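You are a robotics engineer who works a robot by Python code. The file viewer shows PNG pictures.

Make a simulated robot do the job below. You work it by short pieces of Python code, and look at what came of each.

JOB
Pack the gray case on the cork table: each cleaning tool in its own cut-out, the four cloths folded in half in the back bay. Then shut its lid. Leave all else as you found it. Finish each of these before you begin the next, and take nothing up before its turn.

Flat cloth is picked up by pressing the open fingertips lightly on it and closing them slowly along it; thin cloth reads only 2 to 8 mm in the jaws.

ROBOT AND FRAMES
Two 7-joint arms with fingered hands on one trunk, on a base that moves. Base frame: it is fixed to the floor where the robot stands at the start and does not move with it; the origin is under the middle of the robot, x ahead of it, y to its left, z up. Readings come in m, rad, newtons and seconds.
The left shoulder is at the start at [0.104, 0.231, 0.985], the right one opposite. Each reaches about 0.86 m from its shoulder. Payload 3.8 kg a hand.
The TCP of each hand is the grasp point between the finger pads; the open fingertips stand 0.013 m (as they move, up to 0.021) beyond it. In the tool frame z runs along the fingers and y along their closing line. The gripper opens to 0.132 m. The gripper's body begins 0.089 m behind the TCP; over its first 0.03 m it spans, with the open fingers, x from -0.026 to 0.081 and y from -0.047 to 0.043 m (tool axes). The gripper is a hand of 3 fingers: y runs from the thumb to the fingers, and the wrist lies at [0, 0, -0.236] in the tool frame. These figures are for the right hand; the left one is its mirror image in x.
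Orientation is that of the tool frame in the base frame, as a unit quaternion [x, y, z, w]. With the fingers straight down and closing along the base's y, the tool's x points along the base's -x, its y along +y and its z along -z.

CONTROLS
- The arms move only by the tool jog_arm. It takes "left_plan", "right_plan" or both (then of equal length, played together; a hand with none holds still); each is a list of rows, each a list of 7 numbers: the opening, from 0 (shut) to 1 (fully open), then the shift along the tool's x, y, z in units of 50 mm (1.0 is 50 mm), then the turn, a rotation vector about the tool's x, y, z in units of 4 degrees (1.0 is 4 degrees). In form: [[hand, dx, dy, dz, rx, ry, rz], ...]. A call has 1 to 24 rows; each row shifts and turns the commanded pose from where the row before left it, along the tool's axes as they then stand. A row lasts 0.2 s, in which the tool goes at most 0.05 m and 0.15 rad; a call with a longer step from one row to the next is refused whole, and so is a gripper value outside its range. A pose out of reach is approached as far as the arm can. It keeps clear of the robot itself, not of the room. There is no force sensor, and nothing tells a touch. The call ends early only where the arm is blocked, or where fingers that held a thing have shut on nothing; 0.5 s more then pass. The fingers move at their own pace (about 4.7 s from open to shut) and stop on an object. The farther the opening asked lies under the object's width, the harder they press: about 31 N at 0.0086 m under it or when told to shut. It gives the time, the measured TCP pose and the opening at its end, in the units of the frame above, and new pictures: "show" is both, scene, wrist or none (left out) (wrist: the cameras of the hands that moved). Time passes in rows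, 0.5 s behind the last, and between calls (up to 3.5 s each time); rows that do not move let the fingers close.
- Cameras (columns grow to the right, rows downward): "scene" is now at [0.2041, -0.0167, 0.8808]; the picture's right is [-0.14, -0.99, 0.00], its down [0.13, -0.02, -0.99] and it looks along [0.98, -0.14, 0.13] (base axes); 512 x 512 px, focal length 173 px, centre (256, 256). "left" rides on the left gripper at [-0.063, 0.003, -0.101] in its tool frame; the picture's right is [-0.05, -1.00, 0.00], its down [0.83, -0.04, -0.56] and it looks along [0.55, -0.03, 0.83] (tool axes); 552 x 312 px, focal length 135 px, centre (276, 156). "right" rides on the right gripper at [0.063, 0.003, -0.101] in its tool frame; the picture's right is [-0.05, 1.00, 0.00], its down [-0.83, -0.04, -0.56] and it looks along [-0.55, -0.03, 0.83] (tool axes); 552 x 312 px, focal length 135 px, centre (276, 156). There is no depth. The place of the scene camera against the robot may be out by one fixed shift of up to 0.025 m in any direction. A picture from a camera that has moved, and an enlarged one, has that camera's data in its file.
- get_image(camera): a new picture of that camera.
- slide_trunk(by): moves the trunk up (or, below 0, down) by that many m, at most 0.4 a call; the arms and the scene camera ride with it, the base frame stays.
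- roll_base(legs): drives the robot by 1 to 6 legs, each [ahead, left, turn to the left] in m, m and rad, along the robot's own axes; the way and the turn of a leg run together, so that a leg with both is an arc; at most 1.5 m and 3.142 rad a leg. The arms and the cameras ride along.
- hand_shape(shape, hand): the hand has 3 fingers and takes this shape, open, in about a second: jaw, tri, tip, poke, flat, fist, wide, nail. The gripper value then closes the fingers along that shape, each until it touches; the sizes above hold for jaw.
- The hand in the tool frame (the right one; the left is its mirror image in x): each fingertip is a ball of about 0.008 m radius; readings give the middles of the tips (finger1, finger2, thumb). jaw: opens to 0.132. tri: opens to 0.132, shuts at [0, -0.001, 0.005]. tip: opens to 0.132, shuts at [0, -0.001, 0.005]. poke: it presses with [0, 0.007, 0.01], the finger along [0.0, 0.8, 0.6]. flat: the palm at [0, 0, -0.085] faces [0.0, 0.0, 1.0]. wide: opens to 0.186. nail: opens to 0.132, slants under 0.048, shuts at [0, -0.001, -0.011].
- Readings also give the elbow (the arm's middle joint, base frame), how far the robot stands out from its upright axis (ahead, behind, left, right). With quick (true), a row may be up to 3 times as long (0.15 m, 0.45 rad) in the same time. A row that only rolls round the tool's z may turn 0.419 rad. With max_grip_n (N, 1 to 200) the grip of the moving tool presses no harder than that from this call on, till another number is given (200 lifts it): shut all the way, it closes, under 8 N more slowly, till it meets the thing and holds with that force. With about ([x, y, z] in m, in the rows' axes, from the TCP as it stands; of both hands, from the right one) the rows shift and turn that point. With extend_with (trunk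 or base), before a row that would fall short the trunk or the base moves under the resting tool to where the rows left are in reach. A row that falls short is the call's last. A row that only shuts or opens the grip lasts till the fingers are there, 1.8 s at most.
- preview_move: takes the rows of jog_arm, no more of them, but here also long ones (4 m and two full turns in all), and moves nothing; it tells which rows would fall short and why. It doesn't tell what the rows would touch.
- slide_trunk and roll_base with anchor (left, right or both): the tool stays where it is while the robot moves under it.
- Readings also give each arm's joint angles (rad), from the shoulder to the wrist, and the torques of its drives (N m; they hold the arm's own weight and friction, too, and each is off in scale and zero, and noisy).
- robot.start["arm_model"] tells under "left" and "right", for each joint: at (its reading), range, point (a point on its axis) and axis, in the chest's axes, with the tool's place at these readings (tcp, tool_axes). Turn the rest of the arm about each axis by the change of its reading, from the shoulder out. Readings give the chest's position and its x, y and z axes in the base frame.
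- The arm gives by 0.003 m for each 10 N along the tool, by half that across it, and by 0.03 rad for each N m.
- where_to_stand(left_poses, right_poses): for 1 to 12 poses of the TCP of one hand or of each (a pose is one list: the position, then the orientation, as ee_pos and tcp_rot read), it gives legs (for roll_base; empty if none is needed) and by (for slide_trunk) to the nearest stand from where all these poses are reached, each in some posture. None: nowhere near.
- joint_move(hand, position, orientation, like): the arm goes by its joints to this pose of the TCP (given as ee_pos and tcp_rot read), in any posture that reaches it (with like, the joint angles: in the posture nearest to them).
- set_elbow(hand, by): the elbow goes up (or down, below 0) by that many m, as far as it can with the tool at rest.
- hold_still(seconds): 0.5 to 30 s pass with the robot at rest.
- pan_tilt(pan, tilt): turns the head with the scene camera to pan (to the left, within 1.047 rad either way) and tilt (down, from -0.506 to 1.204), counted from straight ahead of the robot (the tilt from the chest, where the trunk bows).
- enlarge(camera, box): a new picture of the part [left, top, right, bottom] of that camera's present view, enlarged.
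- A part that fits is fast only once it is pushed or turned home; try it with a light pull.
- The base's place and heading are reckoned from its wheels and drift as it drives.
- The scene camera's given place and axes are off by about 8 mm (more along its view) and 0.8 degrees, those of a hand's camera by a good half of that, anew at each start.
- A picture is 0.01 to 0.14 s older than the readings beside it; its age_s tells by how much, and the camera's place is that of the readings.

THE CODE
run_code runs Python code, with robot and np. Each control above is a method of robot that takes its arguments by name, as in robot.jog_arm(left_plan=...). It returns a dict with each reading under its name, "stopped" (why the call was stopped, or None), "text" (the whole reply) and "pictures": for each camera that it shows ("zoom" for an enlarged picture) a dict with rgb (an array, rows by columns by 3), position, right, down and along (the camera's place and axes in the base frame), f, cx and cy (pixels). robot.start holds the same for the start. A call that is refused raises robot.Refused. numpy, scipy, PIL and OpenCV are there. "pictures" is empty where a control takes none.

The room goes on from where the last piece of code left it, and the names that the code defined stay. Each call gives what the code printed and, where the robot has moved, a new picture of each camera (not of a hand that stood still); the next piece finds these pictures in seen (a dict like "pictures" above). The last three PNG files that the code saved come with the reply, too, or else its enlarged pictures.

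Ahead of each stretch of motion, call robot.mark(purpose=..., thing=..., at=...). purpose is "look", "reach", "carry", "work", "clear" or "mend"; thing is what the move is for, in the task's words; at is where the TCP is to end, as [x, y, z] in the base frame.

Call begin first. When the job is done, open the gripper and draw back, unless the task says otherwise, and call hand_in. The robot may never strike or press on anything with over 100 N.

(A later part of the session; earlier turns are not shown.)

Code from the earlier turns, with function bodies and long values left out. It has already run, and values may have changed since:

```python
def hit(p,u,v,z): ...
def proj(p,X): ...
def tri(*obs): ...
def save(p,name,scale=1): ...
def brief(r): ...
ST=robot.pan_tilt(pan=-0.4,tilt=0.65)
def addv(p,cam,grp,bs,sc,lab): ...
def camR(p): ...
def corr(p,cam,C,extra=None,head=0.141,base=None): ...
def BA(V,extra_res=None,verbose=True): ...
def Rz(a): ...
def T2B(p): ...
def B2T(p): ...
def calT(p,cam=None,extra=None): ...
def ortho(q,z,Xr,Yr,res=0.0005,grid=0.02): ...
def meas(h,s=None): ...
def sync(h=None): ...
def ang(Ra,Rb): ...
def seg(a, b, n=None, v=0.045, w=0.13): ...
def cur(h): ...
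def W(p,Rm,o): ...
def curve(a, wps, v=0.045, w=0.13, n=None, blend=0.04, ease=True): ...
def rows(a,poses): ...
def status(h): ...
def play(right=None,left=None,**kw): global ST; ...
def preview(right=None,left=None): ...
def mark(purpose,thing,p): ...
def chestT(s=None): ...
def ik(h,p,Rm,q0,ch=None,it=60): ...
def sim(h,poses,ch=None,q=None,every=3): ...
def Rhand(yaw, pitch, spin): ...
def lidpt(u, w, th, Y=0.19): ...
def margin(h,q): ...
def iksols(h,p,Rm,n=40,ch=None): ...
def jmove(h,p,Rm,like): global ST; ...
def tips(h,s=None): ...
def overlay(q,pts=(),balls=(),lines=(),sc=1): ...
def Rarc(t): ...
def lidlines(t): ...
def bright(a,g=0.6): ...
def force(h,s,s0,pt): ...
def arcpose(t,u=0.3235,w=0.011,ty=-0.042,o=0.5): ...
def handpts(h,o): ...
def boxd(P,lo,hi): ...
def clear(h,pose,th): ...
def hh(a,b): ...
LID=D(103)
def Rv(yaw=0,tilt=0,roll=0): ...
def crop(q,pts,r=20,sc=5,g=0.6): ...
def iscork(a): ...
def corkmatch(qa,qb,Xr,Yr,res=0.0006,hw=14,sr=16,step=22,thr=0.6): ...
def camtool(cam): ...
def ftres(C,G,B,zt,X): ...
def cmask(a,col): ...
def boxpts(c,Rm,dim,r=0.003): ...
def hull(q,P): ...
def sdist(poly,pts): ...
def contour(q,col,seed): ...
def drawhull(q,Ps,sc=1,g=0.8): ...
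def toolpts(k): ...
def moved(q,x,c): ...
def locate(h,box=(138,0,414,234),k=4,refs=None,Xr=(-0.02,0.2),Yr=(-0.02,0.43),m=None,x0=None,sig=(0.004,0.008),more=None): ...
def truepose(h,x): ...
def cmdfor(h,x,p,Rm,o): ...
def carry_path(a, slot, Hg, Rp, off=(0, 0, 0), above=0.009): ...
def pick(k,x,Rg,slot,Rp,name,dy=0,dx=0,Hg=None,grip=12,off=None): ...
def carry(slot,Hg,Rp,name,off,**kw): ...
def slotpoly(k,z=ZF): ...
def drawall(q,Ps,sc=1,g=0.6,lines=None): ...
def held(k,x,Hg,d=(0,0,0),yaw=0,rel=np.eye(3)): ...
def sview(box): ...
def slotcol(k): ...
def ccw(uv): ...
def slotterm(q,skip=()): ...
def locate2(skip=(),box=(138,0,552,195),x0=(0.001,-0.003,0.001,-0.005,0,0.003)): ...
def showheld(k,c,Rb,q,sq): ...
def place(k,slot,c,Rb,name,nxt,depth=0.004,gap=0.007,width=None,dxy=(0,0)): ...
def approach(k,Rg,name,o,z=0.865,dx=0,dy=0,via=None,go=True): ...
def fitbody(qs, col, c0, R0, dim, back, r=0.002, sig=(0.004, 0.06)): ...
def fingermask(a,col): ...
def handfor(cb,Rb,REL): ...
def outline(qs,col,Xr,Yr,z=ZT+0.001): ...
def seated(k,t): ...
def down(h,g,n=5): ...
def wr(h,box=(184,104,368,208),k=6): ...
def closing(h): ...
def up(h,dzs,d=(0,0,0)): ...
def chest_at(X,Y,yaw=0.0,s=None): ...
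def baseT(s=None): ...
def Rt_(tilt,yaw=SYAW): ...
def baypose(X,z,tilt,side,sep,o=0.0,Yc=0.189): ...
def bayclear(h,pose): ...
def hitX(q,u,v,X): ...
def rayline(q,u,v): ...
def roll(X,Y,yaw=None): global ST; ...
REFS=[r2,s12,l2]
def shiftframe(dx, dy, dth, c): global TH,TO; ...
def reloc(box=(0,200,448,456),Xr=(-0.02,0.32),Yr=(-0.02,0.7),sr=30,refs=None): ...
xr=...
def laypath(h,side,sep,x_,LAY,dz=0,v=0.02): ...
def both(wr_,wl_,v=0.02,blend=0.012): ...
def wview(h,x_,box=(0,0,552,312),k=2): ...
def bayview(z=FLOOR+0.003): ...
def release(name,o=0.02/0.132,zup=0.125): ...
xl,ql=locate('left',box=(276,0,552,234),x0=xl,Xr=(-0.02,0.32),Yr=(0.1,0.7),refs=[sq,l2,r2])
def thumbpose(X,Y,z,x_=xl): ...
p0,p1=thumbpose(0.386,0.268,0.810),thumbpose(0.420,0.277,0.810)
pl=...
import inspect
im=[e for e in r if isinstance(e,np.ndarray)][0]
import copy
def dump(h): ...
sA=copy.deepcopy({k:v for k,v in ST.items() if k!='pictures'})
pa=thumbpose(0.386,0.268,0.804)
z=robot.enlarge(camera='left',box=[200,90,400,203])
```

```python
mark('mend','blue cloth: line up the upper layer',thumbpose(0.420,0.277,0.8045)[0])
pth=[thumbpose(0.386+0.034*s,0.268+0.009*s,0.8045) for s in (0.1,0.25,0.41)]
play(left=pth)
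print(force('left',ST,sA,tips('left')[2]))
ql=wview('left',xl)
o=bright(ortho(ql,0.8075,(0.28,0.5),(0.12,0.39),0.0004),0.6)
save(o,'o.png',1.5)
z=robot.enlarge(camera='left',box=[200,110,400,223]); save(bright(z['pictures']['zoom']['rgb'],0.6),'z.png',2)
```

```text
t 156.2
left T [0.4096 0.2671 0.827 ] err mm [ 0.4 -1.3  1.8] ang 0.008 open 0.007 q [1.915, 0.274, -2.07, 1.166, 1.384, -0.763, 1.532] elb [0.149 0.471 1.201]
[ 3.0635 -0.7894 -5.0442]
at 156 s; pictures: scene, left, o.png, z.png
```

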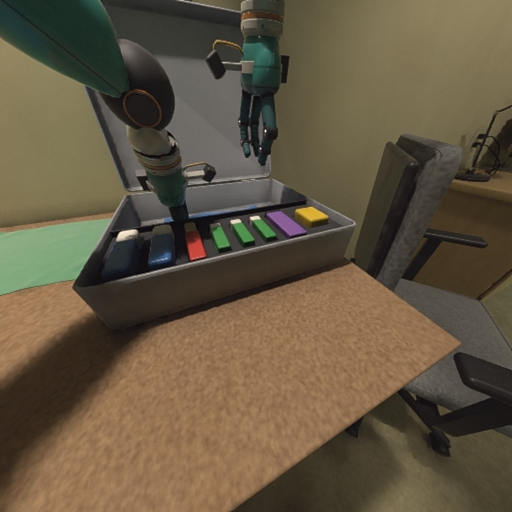

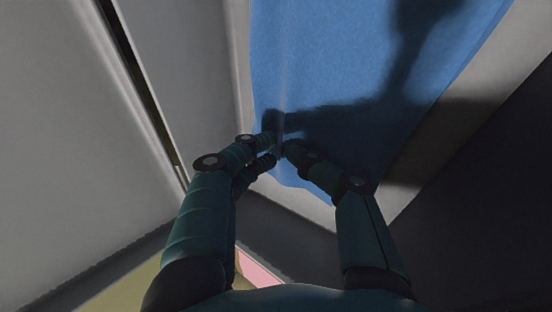

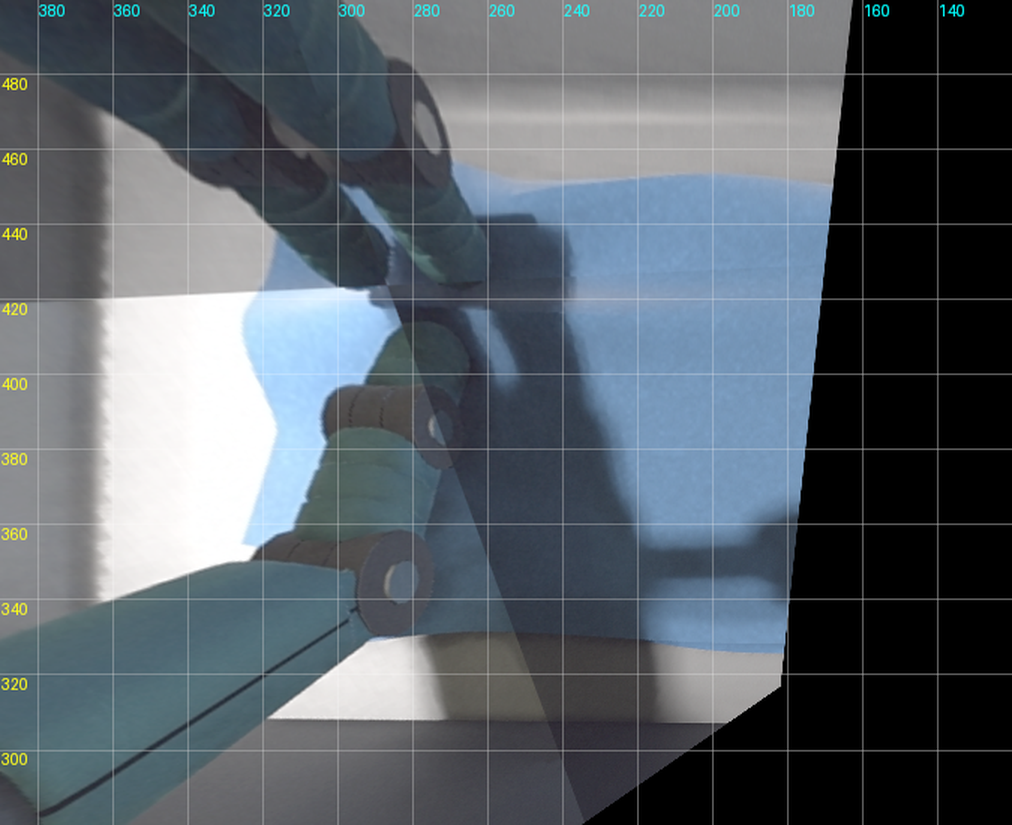

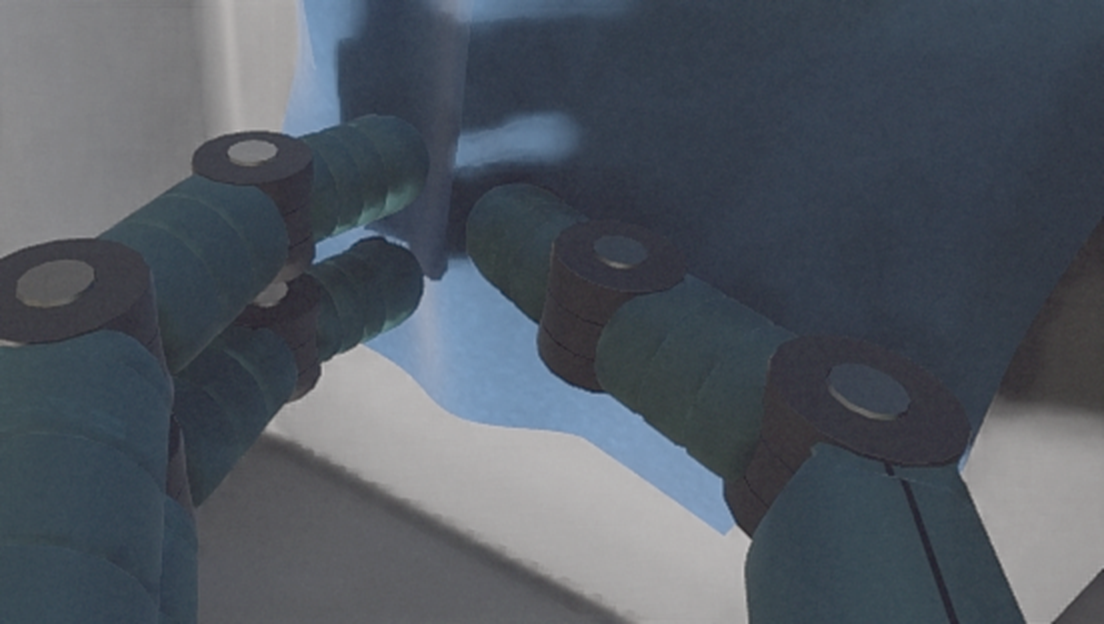

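```python
pth=[thumbpose(0.386+0.034*s,0.268+0.009*s,0.8045) for s in (0.55,0.72,0.88,1.0,1.0)]
play(left=pth)
ql=wview('left',xl)
o=bright(ortho(ql,0.8075,(0.28,0.5),(0.12,0.39),0.0004),0.6)
save(o,'o.png',1.5)
qr=wview('right',xr)
save(bright(ortho(qr,0.8075,(0.28,0.5),(-0.01,0.30),0.0004),0.7),'o2.png',1.2)
```

```text
t 157.4
left T [0.4298 0.2724 0.8275] err mm [ 0.5 -1.3  2.3] ang 0.008 open 0.0074 q [1.878, 0.267, -2.042, 1.065, 1.431, -0.761, 1.415] elb [0.15  0.472 1.189]
at 157 s; pictures: scene, left, o.png, o2.png
```

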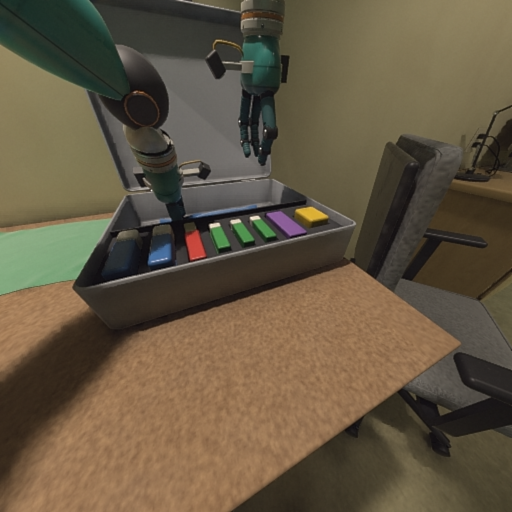

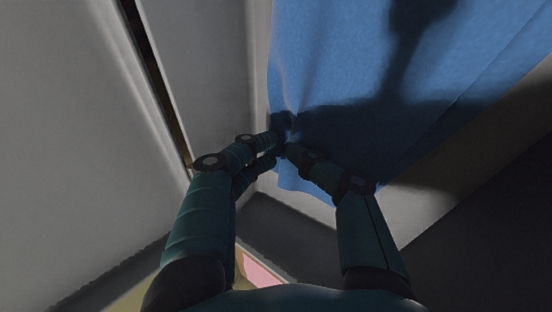

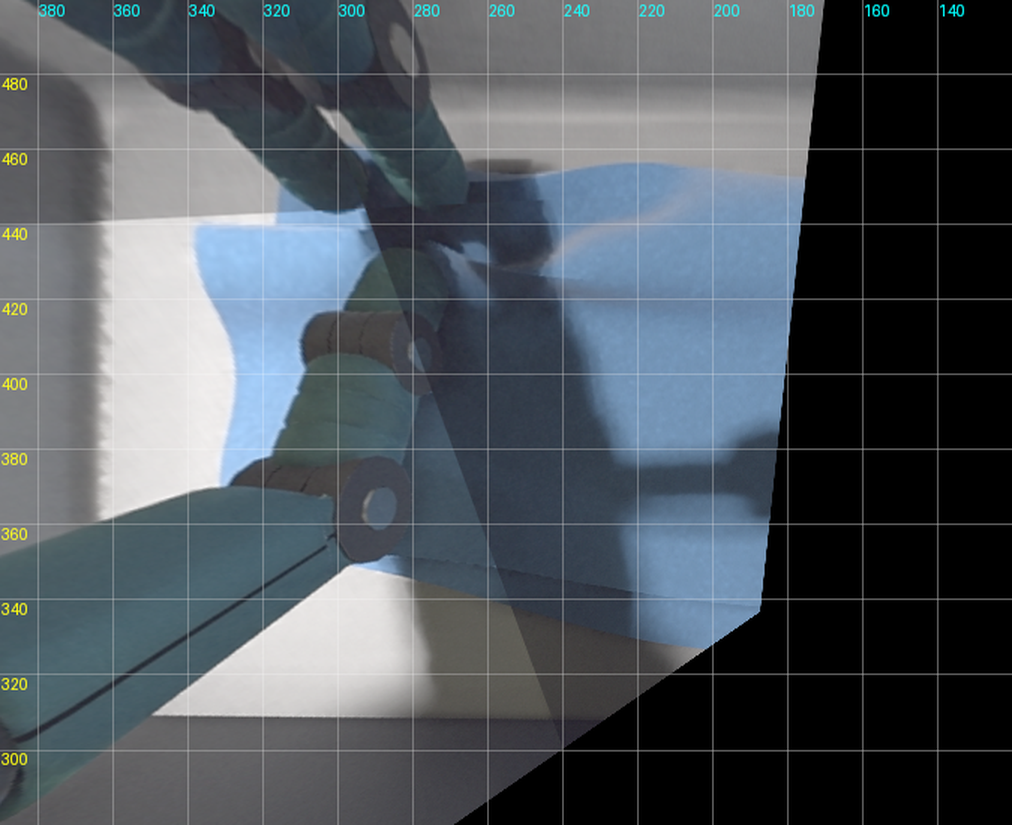

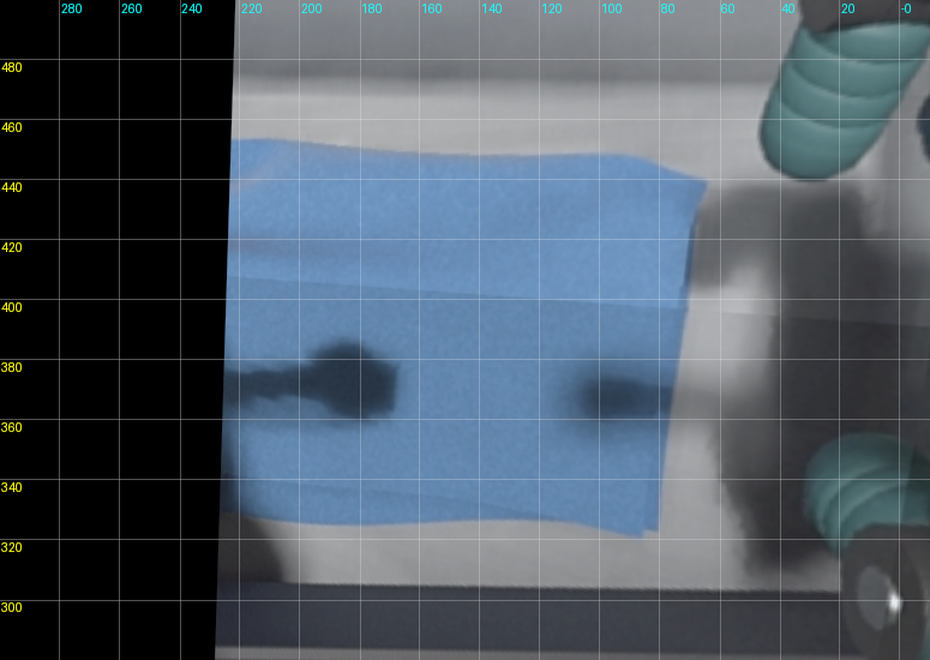

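```python
O2=0.020/0.132
c=cur('left')
tgt=W([0.385,0.285,0.953],Rt_(8),O2)
pl=curve(c,[W(c[0]+np.array([-0.002,0,0.035]),c[1],c[2]),W([0.405,0.28,0.905],Rt_(20),O2),tgt],v=0.03,blend=0.02)
print([np.round(bayclear('left',p),3) for p in pl])
mark('clear','blue cloth',tgt[0])
play(left=pl)
a,b,im=bayview(0.8075); save(im,'bay.png')
```

```text
Traceback (most recent call last):
  File "code90", line 6, in <module>
    print([np.round(bayclear('left',p),3) for p in pl])
           ~~~~~~~~^^^^^^^^^^^^^^^^^^^^^^
TypeError: unsupported operand type(s) for *: 'dict' and 'float'
at 157 s; pictures: none, as the robot has not moved
```

```python
for p in pl: print(np.round(p[0],3), bayclear('left',p))
```

```text
[0.429 0.274 0.839] {'foam': 0.039, 'back': 0.009, 'left': 0.069, 'right': 0.188, 'floor': 0.012, 'lid': 0.021}
[0.424 0.275 0.866] {'foam': 0.045, 'back': 0.013, 'left': 0.071, 'right': 0.198, 'floor': 0.036, 'lid': 0.023}
[0.412 0.278 0.89 ] {'foam': 0.042, 'back': 0.032, 'left': 0.07, 'right': 0.214, 'floor': 0.062, 'lid': 0.037}
[0.401 0.281 0.915] {'foam': 0.057, 'back': 0.053, 'left': 0.076, 'right': 0.231, 'floor': 0.089, 'lid': 0.05}
[0.39  0.284 0.94 ] {'foam': 0.072, 'back': 0.076, 'left': 0.087, 'right': 0.25, 'floor': 0.116, 'lid': 0.06}
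[0.385 0.285 0.953] {'foam': 0.082, 'back': 0.088, 'left': 0.094, 'right': 0.259, 'floor': 0.129, 'lid': 0.065}
at 157 s; pictures: none, as the robot has not moved
```

```python
mark('clear','blue cloth',tgt[0])
play(left=pl)
a,b,im=bayview(0.8075); save(im,'bay.png')
```

```text
t 159.0
left T [0.3854 0.2846 0.9537] err mm [ 0.4 -0.4  0.7] ang 0.006 open 0.0208 q [2.009, 0.396, -1.798, 0.979, 1.953, -1.216, 0.901] elb [0.147 0.494 1.251]
at 159 s; pictures: scene, left, bay.png
```

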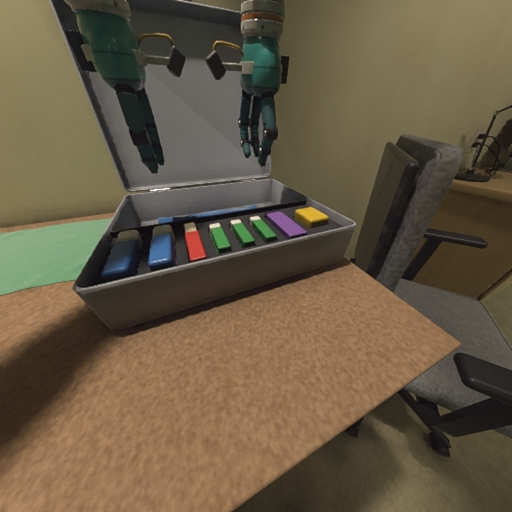

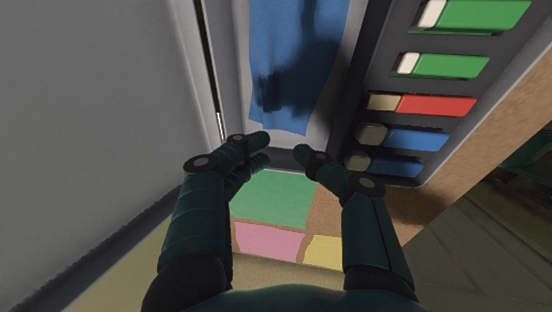

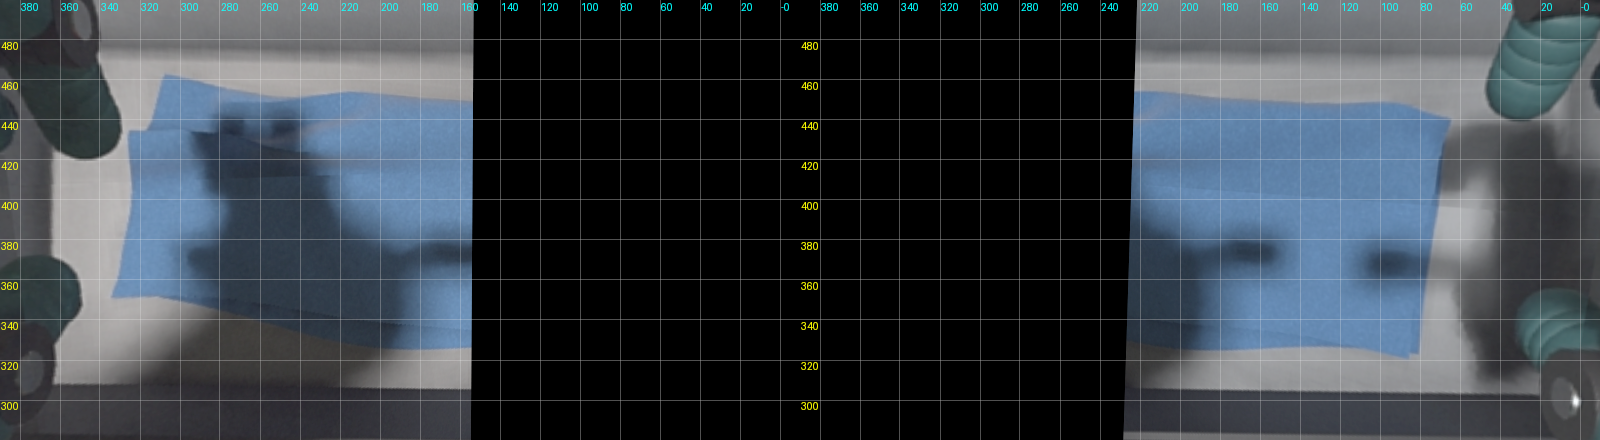

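```python
z=robot.enlarge(camera='left',box=[225,60,365,140]); save(bright(z['pictures']['zoom']['rgb'],0.6),'z.png',2)
z=robot.enlarge(camera='scene',box=[140,180,280,250]); save(bright(z['pictures']['zoom']['rgb'],0.7),'z2.png',2)
```

```text
at 159 s; pictures: z.png, z2.png
```

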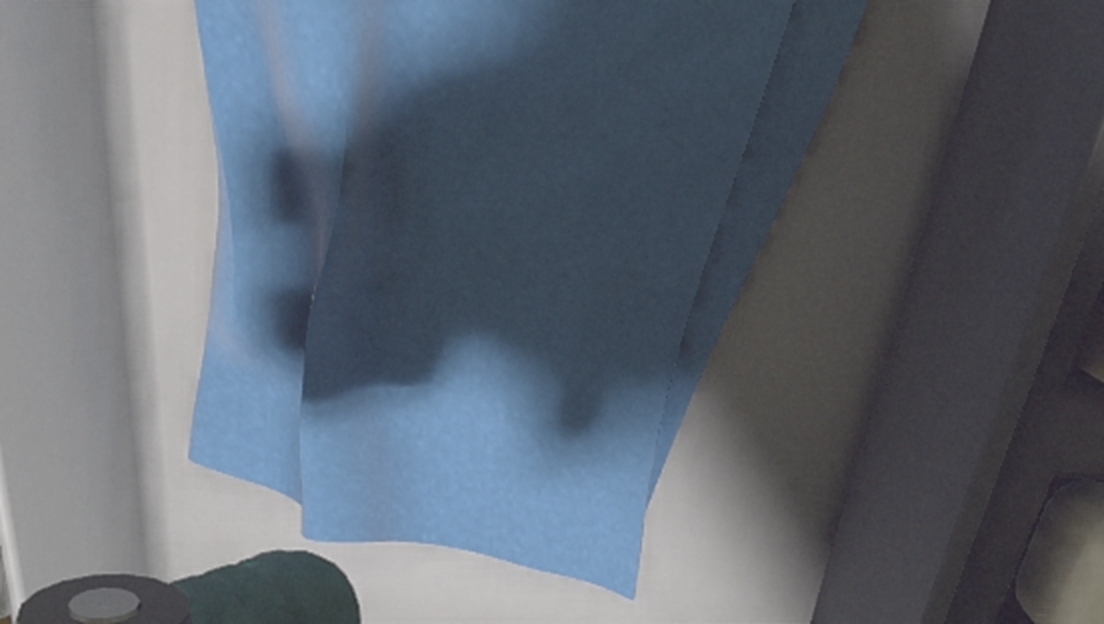

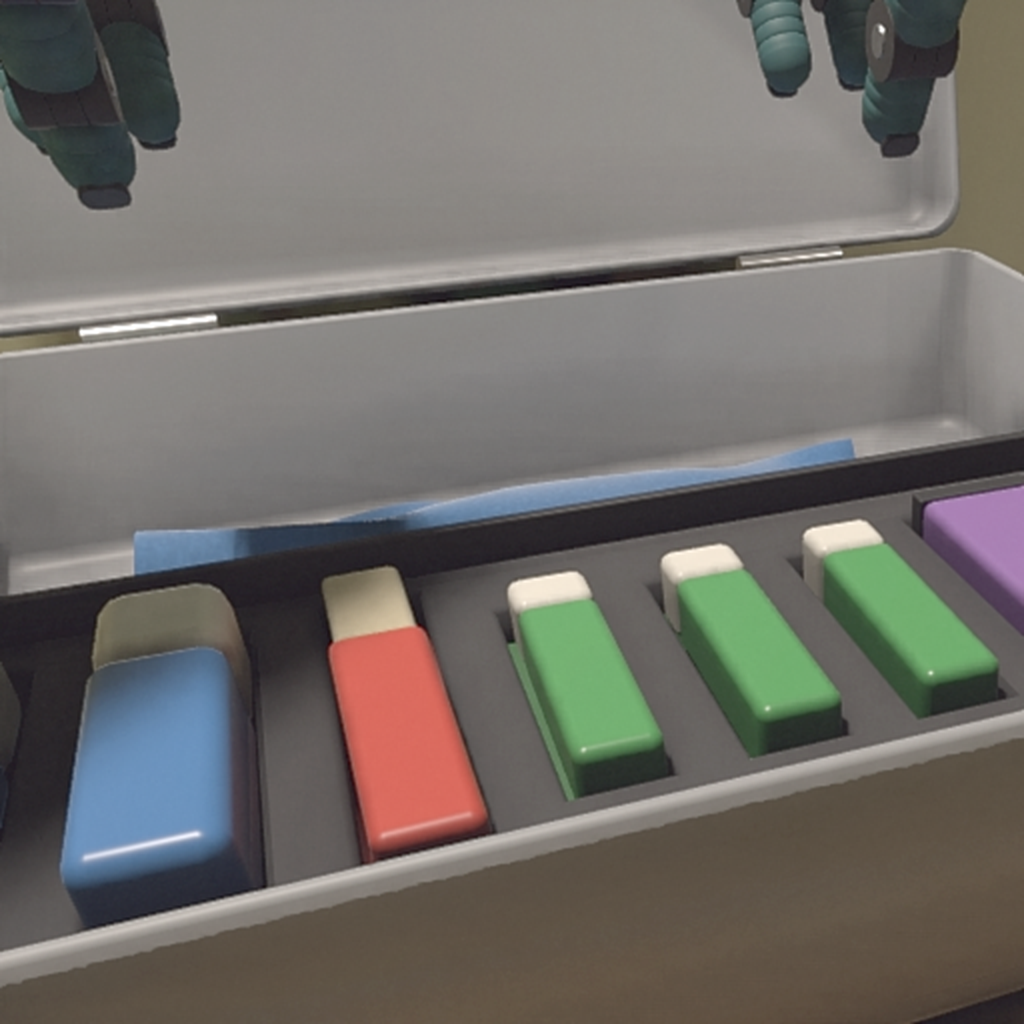

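```python
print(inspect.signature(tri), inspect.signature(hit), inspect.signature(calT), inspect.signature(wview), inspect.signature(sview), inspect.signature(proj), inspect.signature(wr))
qs=sview((140,145,280,285)); ql=wview('left',xl,(225,60,365,140)) if 'box' in inspect.signature(wview).parameters else None
print(qs['rgb'].shape, None if ql is None else ql['rgb'].shape)
save(bright(qs['rgb'],0.7),'a.png'); save(bright(ql['rgb'],0.6),'b.png')
```

```text
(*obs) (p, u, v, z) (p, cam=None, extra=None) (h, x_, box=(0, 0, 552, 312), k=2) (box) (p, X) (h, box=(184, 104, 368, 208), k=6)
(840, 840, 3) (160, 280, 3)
at 159 s; pictures: a.png, b.png
```

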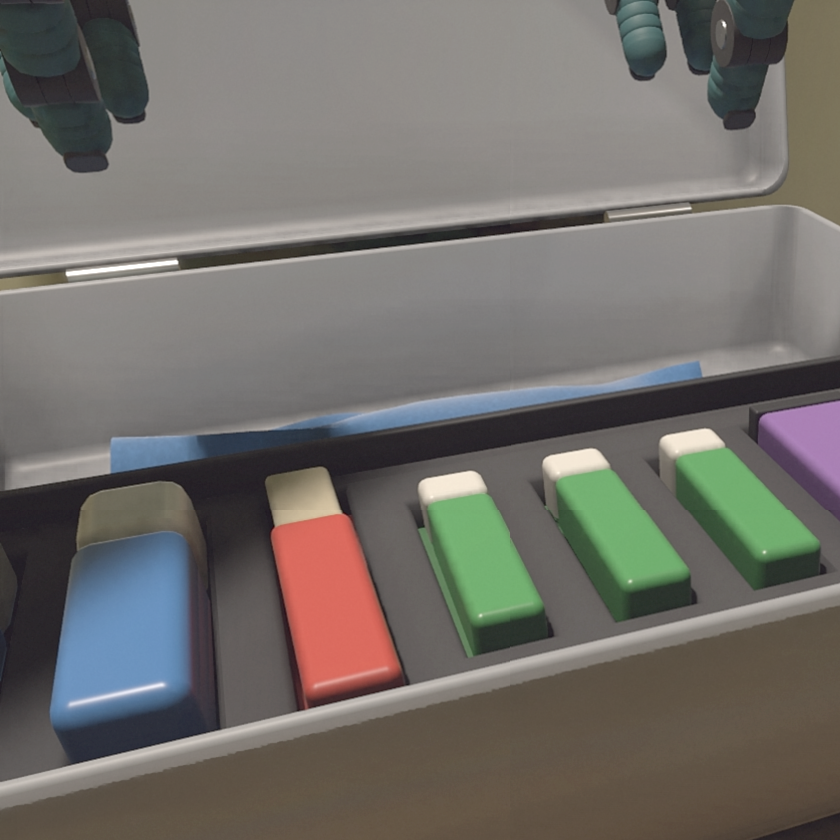

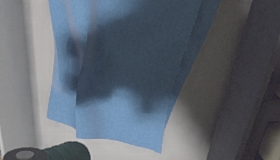

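```python
print(tri((qs,111,437),(ql,76.5,137)))
print(hitX(qs,111,437,0.43), hitX(qs,700,362,0.437), hitX(qs,450,397,0.447))
```

```text
(array([0.4291, 0.315 , 0.8306]), [0.00015366768480307088, 0.00015366768480303764])
[0.43   0.3153 0.8303] [0.437  0.0674 0.8188] [0.447  0.183  0.8173]
at 159 s; pictures: none, as the robot has not moved
```

```python
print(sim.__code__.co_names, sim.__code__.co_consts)
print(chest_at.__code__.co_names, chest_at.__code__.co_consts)
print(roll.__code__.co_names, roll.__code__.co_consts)
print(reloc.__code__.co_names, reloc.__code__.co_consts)
print(baseT())
Rc=Rv(-np.pi/2)
def moved_pose(p,b0,b1):
    Rr=Rz(b1[2]-b0[2]); o0=np.array([b0[0],b0[1],0]); o1=np.array([b1[0],b1[1],0])
    return W(o1+Rr@(p[0]-o0),Rr@p[1],p[2])
b0=baseT()
for b1 in [(-0.165,0.50,0.0),(-0.165,0.47,0.0),(-0.15,0.50,0.0)]:
    ch=chest_at(*b1)
    print('stand',b1)
    for h,(X,Y) in (('right',(0.423,0.436)),('left',(0.431,0.632))):
        a=moved_pose(cur(h),b0,b1)
        wps=[W([X,Y,0.93],Rc,O2),W([X,Y,0.8135],Rc,O2),W([X,Y,0.95],Rc,O2)]
        pl=curve(a,wps)
        print(h,np.round(a[0],3),clear(h,a,LID))
        out=sim(h,pl,ch,None,3)
```

```text
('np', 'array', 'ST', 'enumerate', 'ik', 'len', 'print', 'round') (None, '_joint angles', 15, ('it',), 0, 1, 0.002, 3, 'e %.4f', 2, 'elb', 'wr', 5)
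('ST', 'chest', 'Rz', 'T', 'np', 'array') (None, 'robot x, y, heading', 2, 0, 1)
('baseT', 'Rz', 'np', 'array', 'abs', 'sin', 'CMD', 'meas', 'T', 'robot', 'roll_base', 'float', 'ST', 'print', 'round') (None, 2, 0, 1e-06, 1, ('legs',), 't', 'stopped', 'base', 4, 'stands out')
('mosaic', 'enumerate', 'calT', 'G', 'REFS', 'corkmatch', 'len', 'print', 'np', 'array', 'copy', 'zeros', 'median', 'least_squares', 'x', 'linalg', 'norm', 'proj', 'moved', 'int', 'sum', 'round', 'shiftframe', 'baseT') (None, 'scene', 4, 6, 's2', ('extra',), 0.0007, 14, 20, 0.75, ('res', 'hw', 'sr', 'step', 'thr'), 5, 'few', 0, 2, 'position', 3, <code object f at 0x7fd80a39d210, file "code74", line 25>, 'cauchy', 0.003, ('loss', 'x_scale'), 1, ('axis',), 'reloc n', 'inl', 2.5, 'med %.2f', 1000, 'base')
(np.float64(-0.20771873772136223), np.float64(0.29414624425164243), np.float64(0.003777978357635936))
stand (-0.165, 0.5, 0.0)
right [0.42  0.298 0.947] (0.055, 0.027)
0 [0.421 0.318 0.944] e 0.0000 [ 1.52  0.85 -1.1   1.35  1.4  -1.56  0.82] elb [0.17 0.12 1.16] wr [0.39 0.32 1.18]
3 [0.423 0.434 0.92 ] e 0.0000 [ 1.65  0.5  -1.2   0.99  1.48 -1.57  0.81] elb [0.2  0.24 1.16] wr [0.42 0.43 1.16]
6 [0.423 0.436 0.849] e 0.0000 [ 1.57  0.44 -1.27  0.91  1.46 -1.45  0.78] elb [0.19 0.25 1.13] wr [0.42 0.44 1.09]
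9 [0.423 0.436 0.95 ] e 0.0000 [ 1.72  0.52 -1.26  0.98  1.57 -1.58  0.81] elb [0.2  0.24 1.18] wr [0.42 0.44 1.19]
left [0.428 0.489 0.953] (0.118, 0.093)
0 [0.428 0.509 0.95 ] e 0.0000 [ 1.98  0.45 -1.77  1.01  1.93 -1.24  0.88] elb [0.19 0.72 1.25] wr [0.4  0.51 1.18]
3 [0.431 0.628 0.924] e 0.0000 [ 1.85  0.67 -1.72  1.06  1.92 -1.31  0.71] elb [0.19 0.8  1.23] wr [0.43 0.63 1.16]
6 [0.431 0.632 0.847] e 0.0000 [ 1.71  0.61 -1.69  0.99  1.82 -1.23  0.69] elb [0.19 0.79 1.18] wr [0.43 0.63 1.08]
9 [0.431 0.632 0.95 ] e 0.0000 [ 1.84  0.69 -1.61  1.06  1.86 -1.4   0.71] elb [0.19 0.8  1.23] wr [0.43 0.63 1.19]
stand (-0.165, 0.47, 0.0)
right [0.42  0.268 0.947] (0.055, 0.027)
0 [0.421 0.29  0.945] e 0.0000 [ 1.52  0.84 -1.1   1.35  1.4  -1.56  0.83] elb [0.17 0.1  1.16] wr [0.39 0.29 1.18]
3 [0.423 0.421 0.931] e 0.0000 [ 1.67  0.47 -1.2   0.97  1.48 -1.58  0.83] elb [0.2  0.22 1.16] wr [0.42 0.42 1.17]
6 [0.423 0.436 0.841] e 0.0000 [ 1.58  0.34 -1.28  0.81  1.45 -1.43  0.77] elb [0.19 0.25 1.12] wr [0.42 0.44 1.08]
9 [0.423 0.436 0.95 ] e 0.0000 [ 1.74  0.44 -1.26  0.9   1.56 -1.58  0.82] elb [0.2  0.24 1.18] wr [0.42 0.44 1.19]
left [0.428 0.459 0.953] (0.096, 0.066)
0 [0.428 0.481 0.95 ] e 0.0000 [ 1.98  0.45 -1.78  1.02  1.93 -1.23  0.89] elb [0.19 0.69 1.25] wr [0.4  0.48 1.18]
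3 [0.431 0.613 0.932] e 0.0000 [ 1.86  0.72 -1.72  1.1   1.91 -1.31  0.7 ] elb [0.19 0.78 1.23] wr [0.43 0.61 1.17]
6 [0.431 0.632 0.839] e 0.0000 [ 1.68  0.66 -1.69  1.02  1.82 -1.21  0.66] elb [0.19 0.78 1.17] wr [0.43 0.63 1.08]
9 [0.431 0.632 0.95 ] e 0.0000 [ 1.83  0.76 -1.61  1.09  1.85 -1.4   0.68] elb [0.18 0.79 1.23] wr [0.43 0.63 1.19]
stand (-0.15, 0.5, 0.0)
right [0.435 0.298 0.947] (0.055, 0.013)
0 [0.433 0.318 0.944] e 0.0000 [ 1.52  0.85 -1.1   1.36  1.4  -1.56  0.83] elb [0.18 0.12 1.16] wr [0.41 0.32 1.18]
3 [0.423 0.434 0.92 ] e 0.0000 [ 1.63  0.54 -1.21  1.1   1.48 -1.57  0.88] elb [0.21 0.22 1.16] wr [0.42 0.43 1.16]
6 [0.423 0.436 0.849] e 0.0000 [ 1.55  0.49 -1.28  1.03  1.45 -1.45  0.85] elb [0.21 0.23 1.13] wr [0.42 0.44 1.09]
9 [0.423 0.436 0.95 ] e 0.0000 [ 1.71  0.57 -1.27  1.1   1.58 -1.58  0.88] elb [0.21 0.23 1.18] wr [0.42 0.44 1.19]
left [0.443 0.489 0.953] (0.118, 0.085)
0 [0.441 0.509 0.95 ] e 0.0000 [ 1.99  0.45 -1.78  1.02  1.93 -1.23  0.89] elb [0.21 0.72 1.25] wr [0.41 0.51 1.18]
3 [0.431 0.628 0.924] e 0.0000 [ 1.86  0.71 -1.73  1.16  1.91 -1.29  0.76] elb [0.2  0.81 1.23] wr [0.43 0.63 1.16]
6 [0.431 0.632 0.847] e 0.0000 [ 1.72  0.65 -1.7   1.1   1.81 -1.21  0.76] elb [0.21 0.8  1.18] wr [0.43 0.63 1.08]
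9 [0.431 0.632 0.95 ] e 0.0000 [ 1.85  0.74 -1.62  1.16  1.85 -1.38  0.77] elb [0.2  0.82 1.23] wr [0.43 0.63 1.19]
at 159 s; pictures: none, as the robot has not moved
```

```python
mark('reach','green cloth',[0.423,0.436,0.8135])
roll(-0.165,0.50,0.0)
reloc()
status('left'); status('right')
```

```text
t 161.7 None base [-0.1663  0.5001 -0.0012] [0.65, 0.28, 0.3, 0.46]
reloc n 255 inl 243 med 0.61 [ 1.1  1.7 -0.5  0.2 -1.3  0.8]
reloc n 237 inl 235 med 0.53 [ 0.1  0.  -0.5  0.2 -1.  -0.2]
base [-0.1651  0.5017 -0.0006]
left T [0.4283 0.4913 0.9537] err mm [ 0.4 -0.4  0.7] ang 0.006 open 0.0208 q [2.011, 0.396, -1.798, 0.979, 1.951, -1.216, 0.904] elb [0.191 0.701 1.251]
right T [0.42   0.3016 0.9485] err mm [-0.2  0.1  1.8] ang 0.004 open 0.0352 q [1.494, 0.897, -1.066, 1.391, 1.384, -1.559, 0.803] elb [0.156 0.112 1.16 ]
at 162 s; pictures: scene, right, left, 640_zoom.png, 641_zoom.png, 642_zoom.png
```

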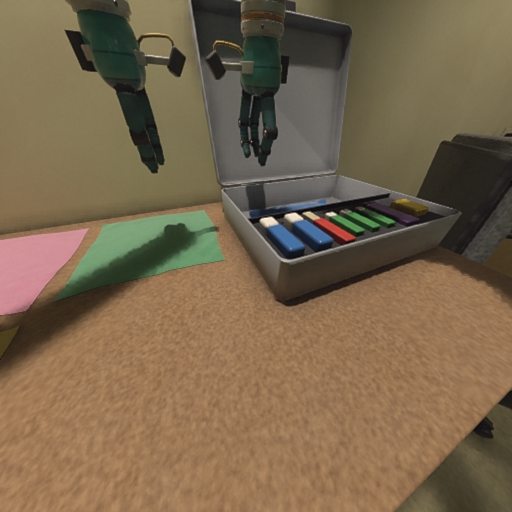

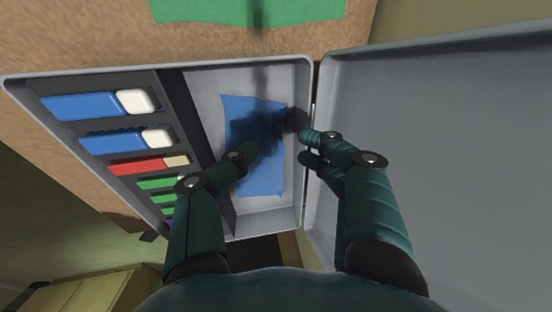

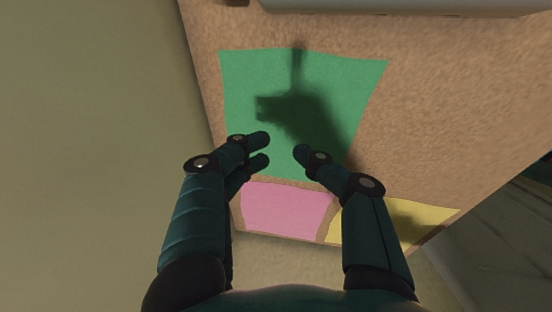

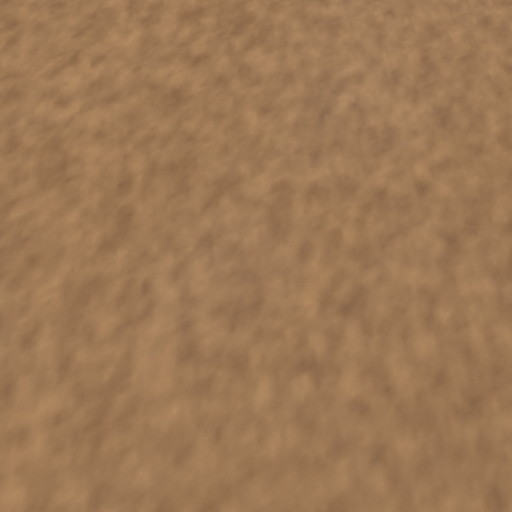

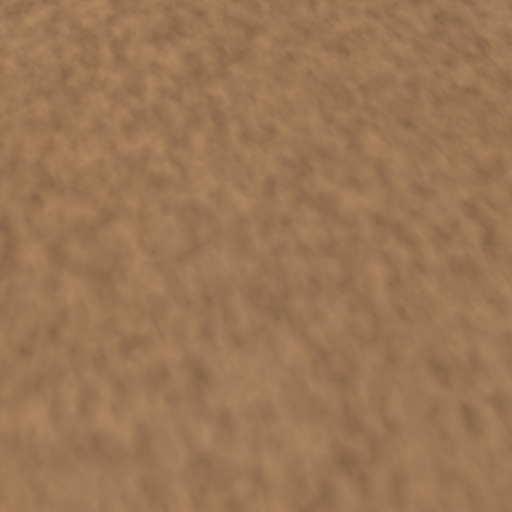

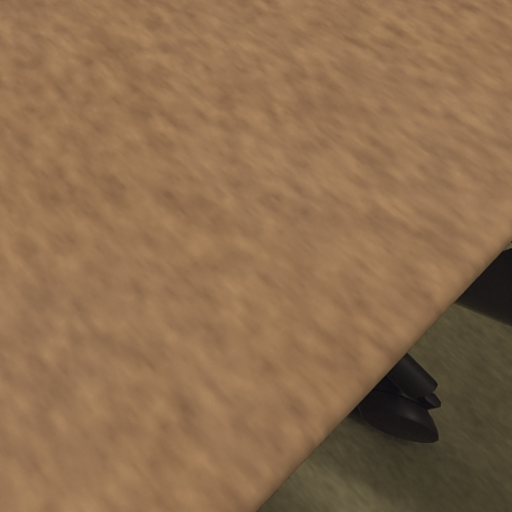

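```python
ql=wview('left',xl,(138,0,414,208),4)
o1=bright(ortho(ql,0.8025,(0.27,0.59),(0.38,0.70),0.0004),0.8)
qs=sview((40,190,250,310))
o2=bright(ortho(qs,0.8025,(0.27,0.59),(0.38,0.70),0.0004),0.8)
save(np.hstack([o1,o2]),'g.png')
z=robot.enlarge(camera='right',box=[190,80,330,200]); save(bright(z['pictures']['zoom']['rgb'],0.6),'z.png',1.5)
```

```text
at 162 s; pictures: g.png, z.png
```

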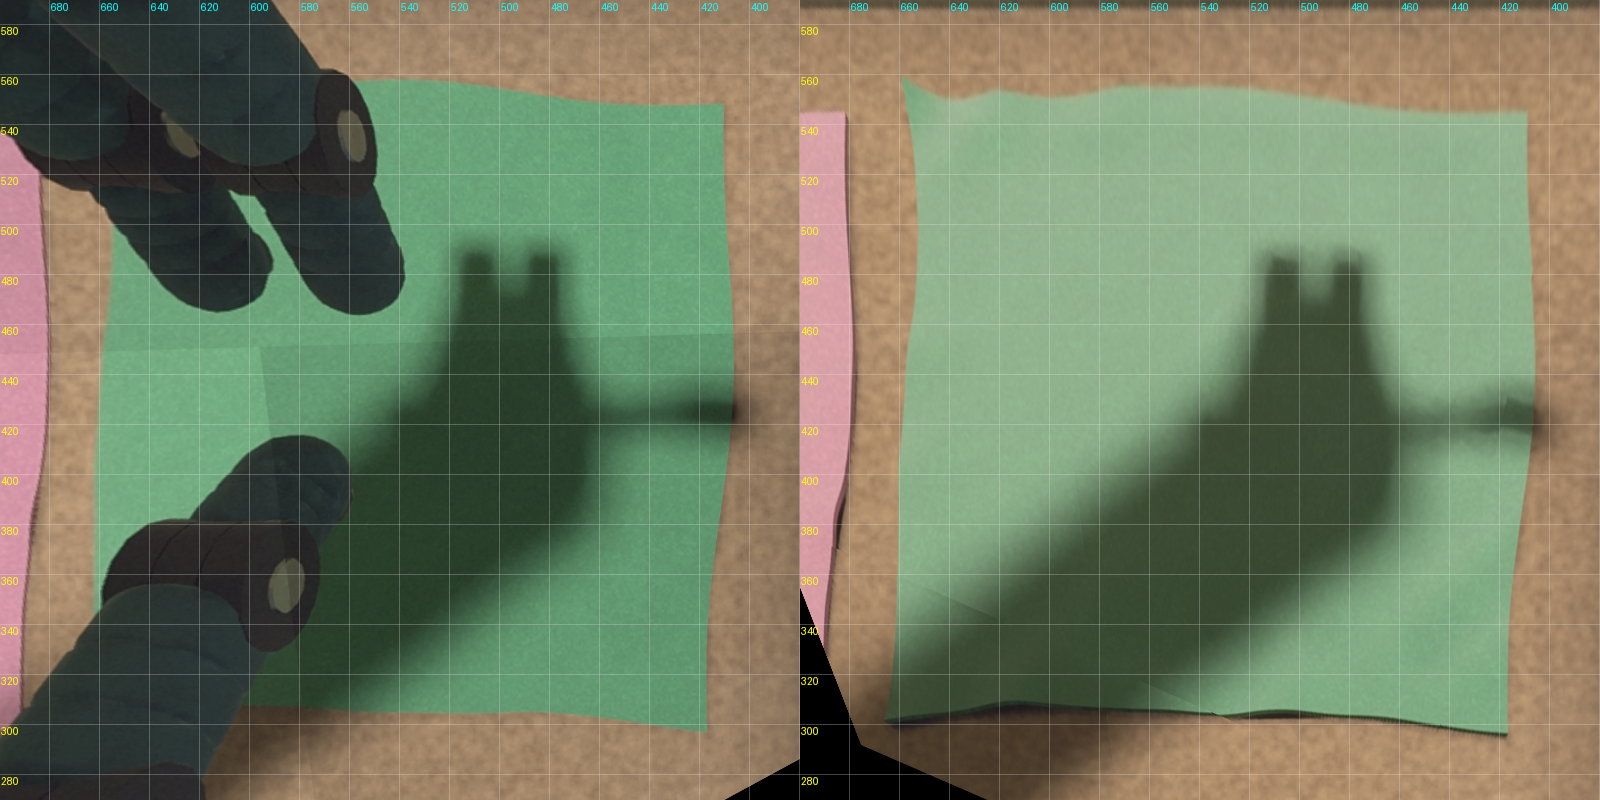

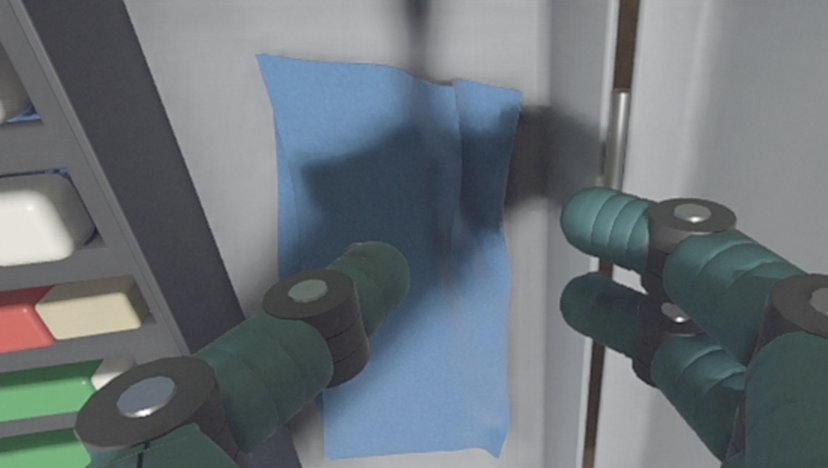

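```python
GR=(0.423,0.436); GL=(0.430,0.630)
wr_=[cmdfor('right',xr,[GR[0],GR[1],0.94],Rc,O2),cmdfor('right',xr,[GR[0],GR[1],0.855],Rc,O2)]
wl_=[cmdfor('left',xl,[GL[0],GL[1],0.94],Rc,O2),cmdfor('left',xl,[GL[0],GL[1],0.855],Rc,O2)]
a=curve(cur('right'),wr_,n=9,blend=0.05); b=curve(cur('left'),wl_,n=9,blend=0.05)
for p in a: print(np.round(p[0],3),clear('right',p,LID))
pv=preview(right=a,left=b)
```

```text
[0.42  0.315 0.946] (0.055, 0.028)
[0.421 0.341 0.943] (0.053, 0.026)
[0.421 0.368 0.941] (0.052, 0.024)
[0.421 0.395 0.939] (0.051, 0.022)
[0.422 0.421 0.936] (0.057, 0.032)
[0.422 0.438 0.917] (0.054, 0.043)
[0.422 0.438 0.89 ] (0.044, 0.04)
[0.422 0.438 0.863] (0.04, 0.039)
[0.422 0.438 0.85 ] (0.038, 0.038)
every row is in reach
left fingertips at the last pose, as now bent (base frame): [[0.977, 0.213, 0.852], [0.974, 0.236, 0.852], [0.939, 0.219, 0.852]]
right fingertips at the last pose, as now bent (base frame): [[0.999, 0.05, 0.845], [1.002, 0.026, 0.846], [0.948, 0.03, 0.848]]
at 162 s; pictures: scene
```

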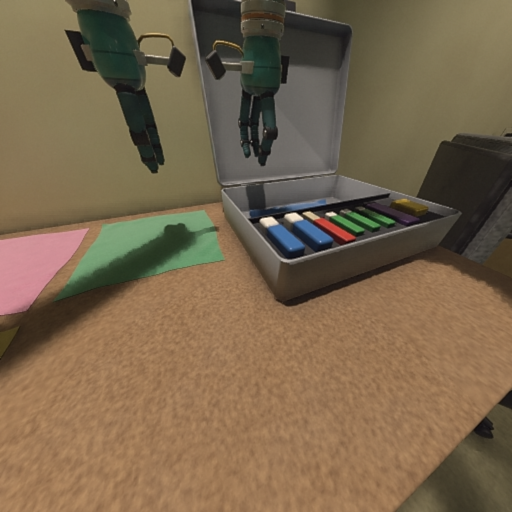

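```python
mark('reach','green cloth',[GR[0],GR[1],0.8135])
play(right=a,left=b)
print(np.round(xr,4),np.round(xl,4))
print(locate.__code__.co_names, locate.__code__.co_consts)
print([ (type(r), ) for r in REFS], len(REFS))
```

```text
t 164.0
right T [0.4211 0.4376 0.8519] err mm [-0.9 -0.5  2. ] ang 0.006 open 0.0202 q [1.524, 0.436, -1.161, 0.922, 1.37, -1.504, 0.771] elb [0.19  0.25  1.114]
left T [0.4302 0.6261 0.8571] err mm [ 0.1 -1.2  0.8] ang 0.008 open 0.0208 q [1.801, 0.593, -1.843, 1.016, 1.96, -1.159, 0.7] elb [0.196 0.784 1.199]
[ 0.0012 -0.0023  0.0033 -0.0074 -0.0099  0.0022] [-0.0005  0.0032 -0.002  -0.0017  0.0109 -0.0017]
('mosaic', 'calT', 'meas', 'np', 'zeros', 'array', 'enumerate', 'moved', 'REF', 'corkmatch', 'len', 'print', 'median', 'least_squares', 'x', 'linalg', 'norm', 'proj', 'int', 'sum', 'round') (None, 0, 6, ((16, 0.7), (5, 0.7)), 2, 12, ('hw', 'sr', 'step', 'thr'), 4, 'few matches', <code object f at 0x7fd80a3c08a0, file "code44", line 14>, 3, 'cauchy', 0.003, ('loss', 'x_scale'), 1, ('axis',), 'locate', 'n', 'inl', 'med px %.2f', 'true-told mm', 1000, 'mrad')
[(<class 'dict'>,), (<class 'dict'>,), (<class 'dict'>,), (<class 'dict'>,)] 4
at 164 s; pictures: scene, right, left
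```

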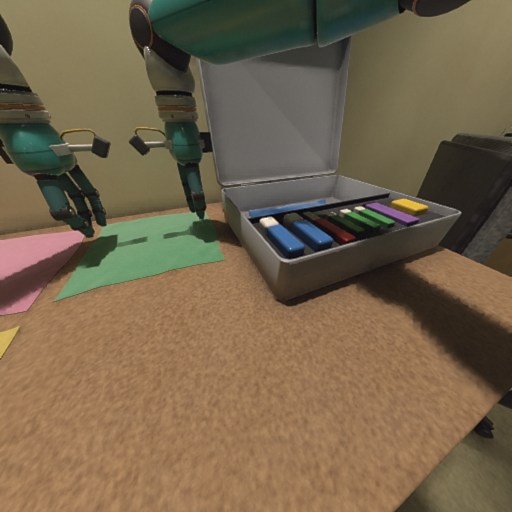

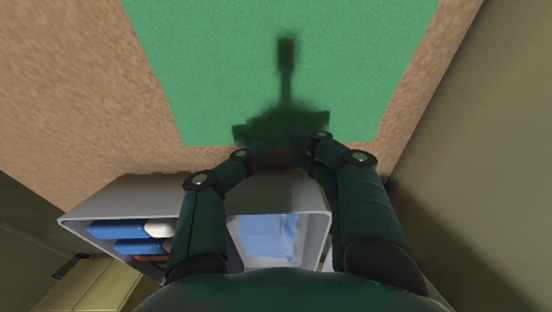

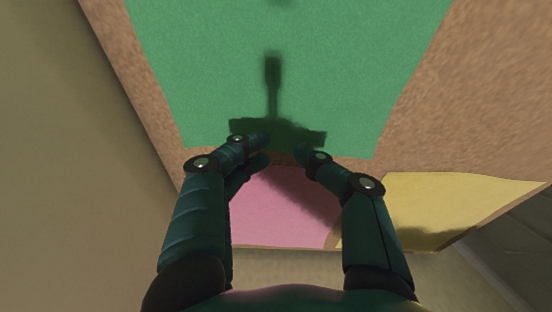

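```python
xr2=locate('right',box=(0,0,552,200),k=3,refs=REFS,Xr=(0.12,0.59),Yr=(0.38,0.66),x0=xr)
xl2=locate('left',box=(0,0,552,200),k=3,refs=REFS,Xr=(0.12,0.59),Yr=(0.42,0.69),x0=xl)
print(xr2,xl2)
```

```text
locate right n 379 inl 342 med px 0.87 true-told mm [ 2.1 -3.6  4.1] mrad [ -4.1 -12.1   1.8]
locate left n 124 inl 112 med px 0.69 true-told mm [-2.4  2.8 -2.3] mrad [-3.4 13.8 -6.1]
(array([ 0.0021, -0.0036,  0.0041, -0.0041, -0.0121,  0.0018]), {'position': array([0.4254, 0.4981, 0.9606]), 'right': array([ 0.998 , -0.063 , -0.0008]), 'down': array([-0.0521, -0.8329,  0.5509]), 'along': array([-0.0354, -0.5498, -0.8346]), 'rgb': array([[[128, 105,  78],
        [131, 106,  80],
        [132, 106,  80],
        ...,
        [108, 105,  75],
        [107, 104,  75],
        [104, 102,  72]],

       [[130, 106,  80],
        [131, 107,  80],
        [131, 107,  79],
        ...,
        [107, 105,  76],
        [108, 105,  76],
        [105, 102,  73]],

       [[131, 107,  81],
        [131, 108,  81],
        [130, 105,  79],
        ...,
        [109, 107,  77],
        [107, 105,  75],
        [106, 103,  74]],

       ...,

       [[ 48,  48,  35],
        [ 48,  48,  35],
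        [ 48,  49,  35],
        ...,
        [102, 101,  75],
        [103, 102,  75],
        [104, 102,  75]],

       [[ 49,  49,  36],
        [ 49,  49,  36],
        [ 49,  49,  36],
        ...,
        [100, 100,  73],
        [102, 102,  75],
        [102, 101,  75]],

       [[ 48,  48,  34],
        [ 50,  50,  36],
        [ 48,  49,  35],
        ...,
        [101, 101,  74],
        [102, 102,  75],
        [101, 101,  75]]], shape=(600, 1656, 3), dtype=uint8), 'f': 405.1, 'cx': 828.0, 'cy': 468.0, 'cam': 'right'}) (array([-0.0024,  0.0028, -0.0023, -0.0034,  0.0138, -0.0061]), {'position': array([0.4356, 0.5637, 0.9548]), 'right': array([-0.999 , -0.0436, -0.005 ]), 'down': array([-0.039 ,  0.8305,  0.5557]), 'along': array([-0.02  ,  0.5554, -0.8314]), 'rgb': array([[[119, 119,  84],
        [122, 119,  85],
        [121, 117,  83],
        ...,
        [149, 116,  85],
        [147, 115,  85],
        [141, 109,  79]],

       [[120, 118,  84],
        [123, 119,  85],
        [122, 118,  83],
        ...,
        [147, 114,  83],
        [144, 112,  82],
        [142, 109,  80]],

       [[120, 116,  83],
        [123, 119,  84],
        [121, 117,  82],
        ...,
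        [146, 113,  83],
        [143, 110,  81],
        [140, 107,  79]],

       ...,

       [[116, 107,  77],
        [116, 107,  77],
        [116, 106,  78],
        ...,
        [ 56,  55,  42],
        [ 57,  56,  42],
        [ 56,  53,  41]],

       [[116, 107,  78],
        [116, 107,  77],
        [117, 107,  78],
        ...,
        [ 63,  62,  48],
        [ 62,  59,  47],
        [ 56,  53,  40]],

       [[118, 107,  78],
        [117, 107,  78],
        [118, 108,  79],
        ...,
        [ 72,  70,  56],
        [ 67,  65,  52],
        [ 65,  62,  49]]], shape=(600, 1656, 3), dtype=uint8), 'f': 405.1, 'cx': 828.0, 'cy': 468.0, 'cam': 'left'})
at 164 s; pictures: 670_zoom.png, 671_zoom.png, 672_zoom.png
```

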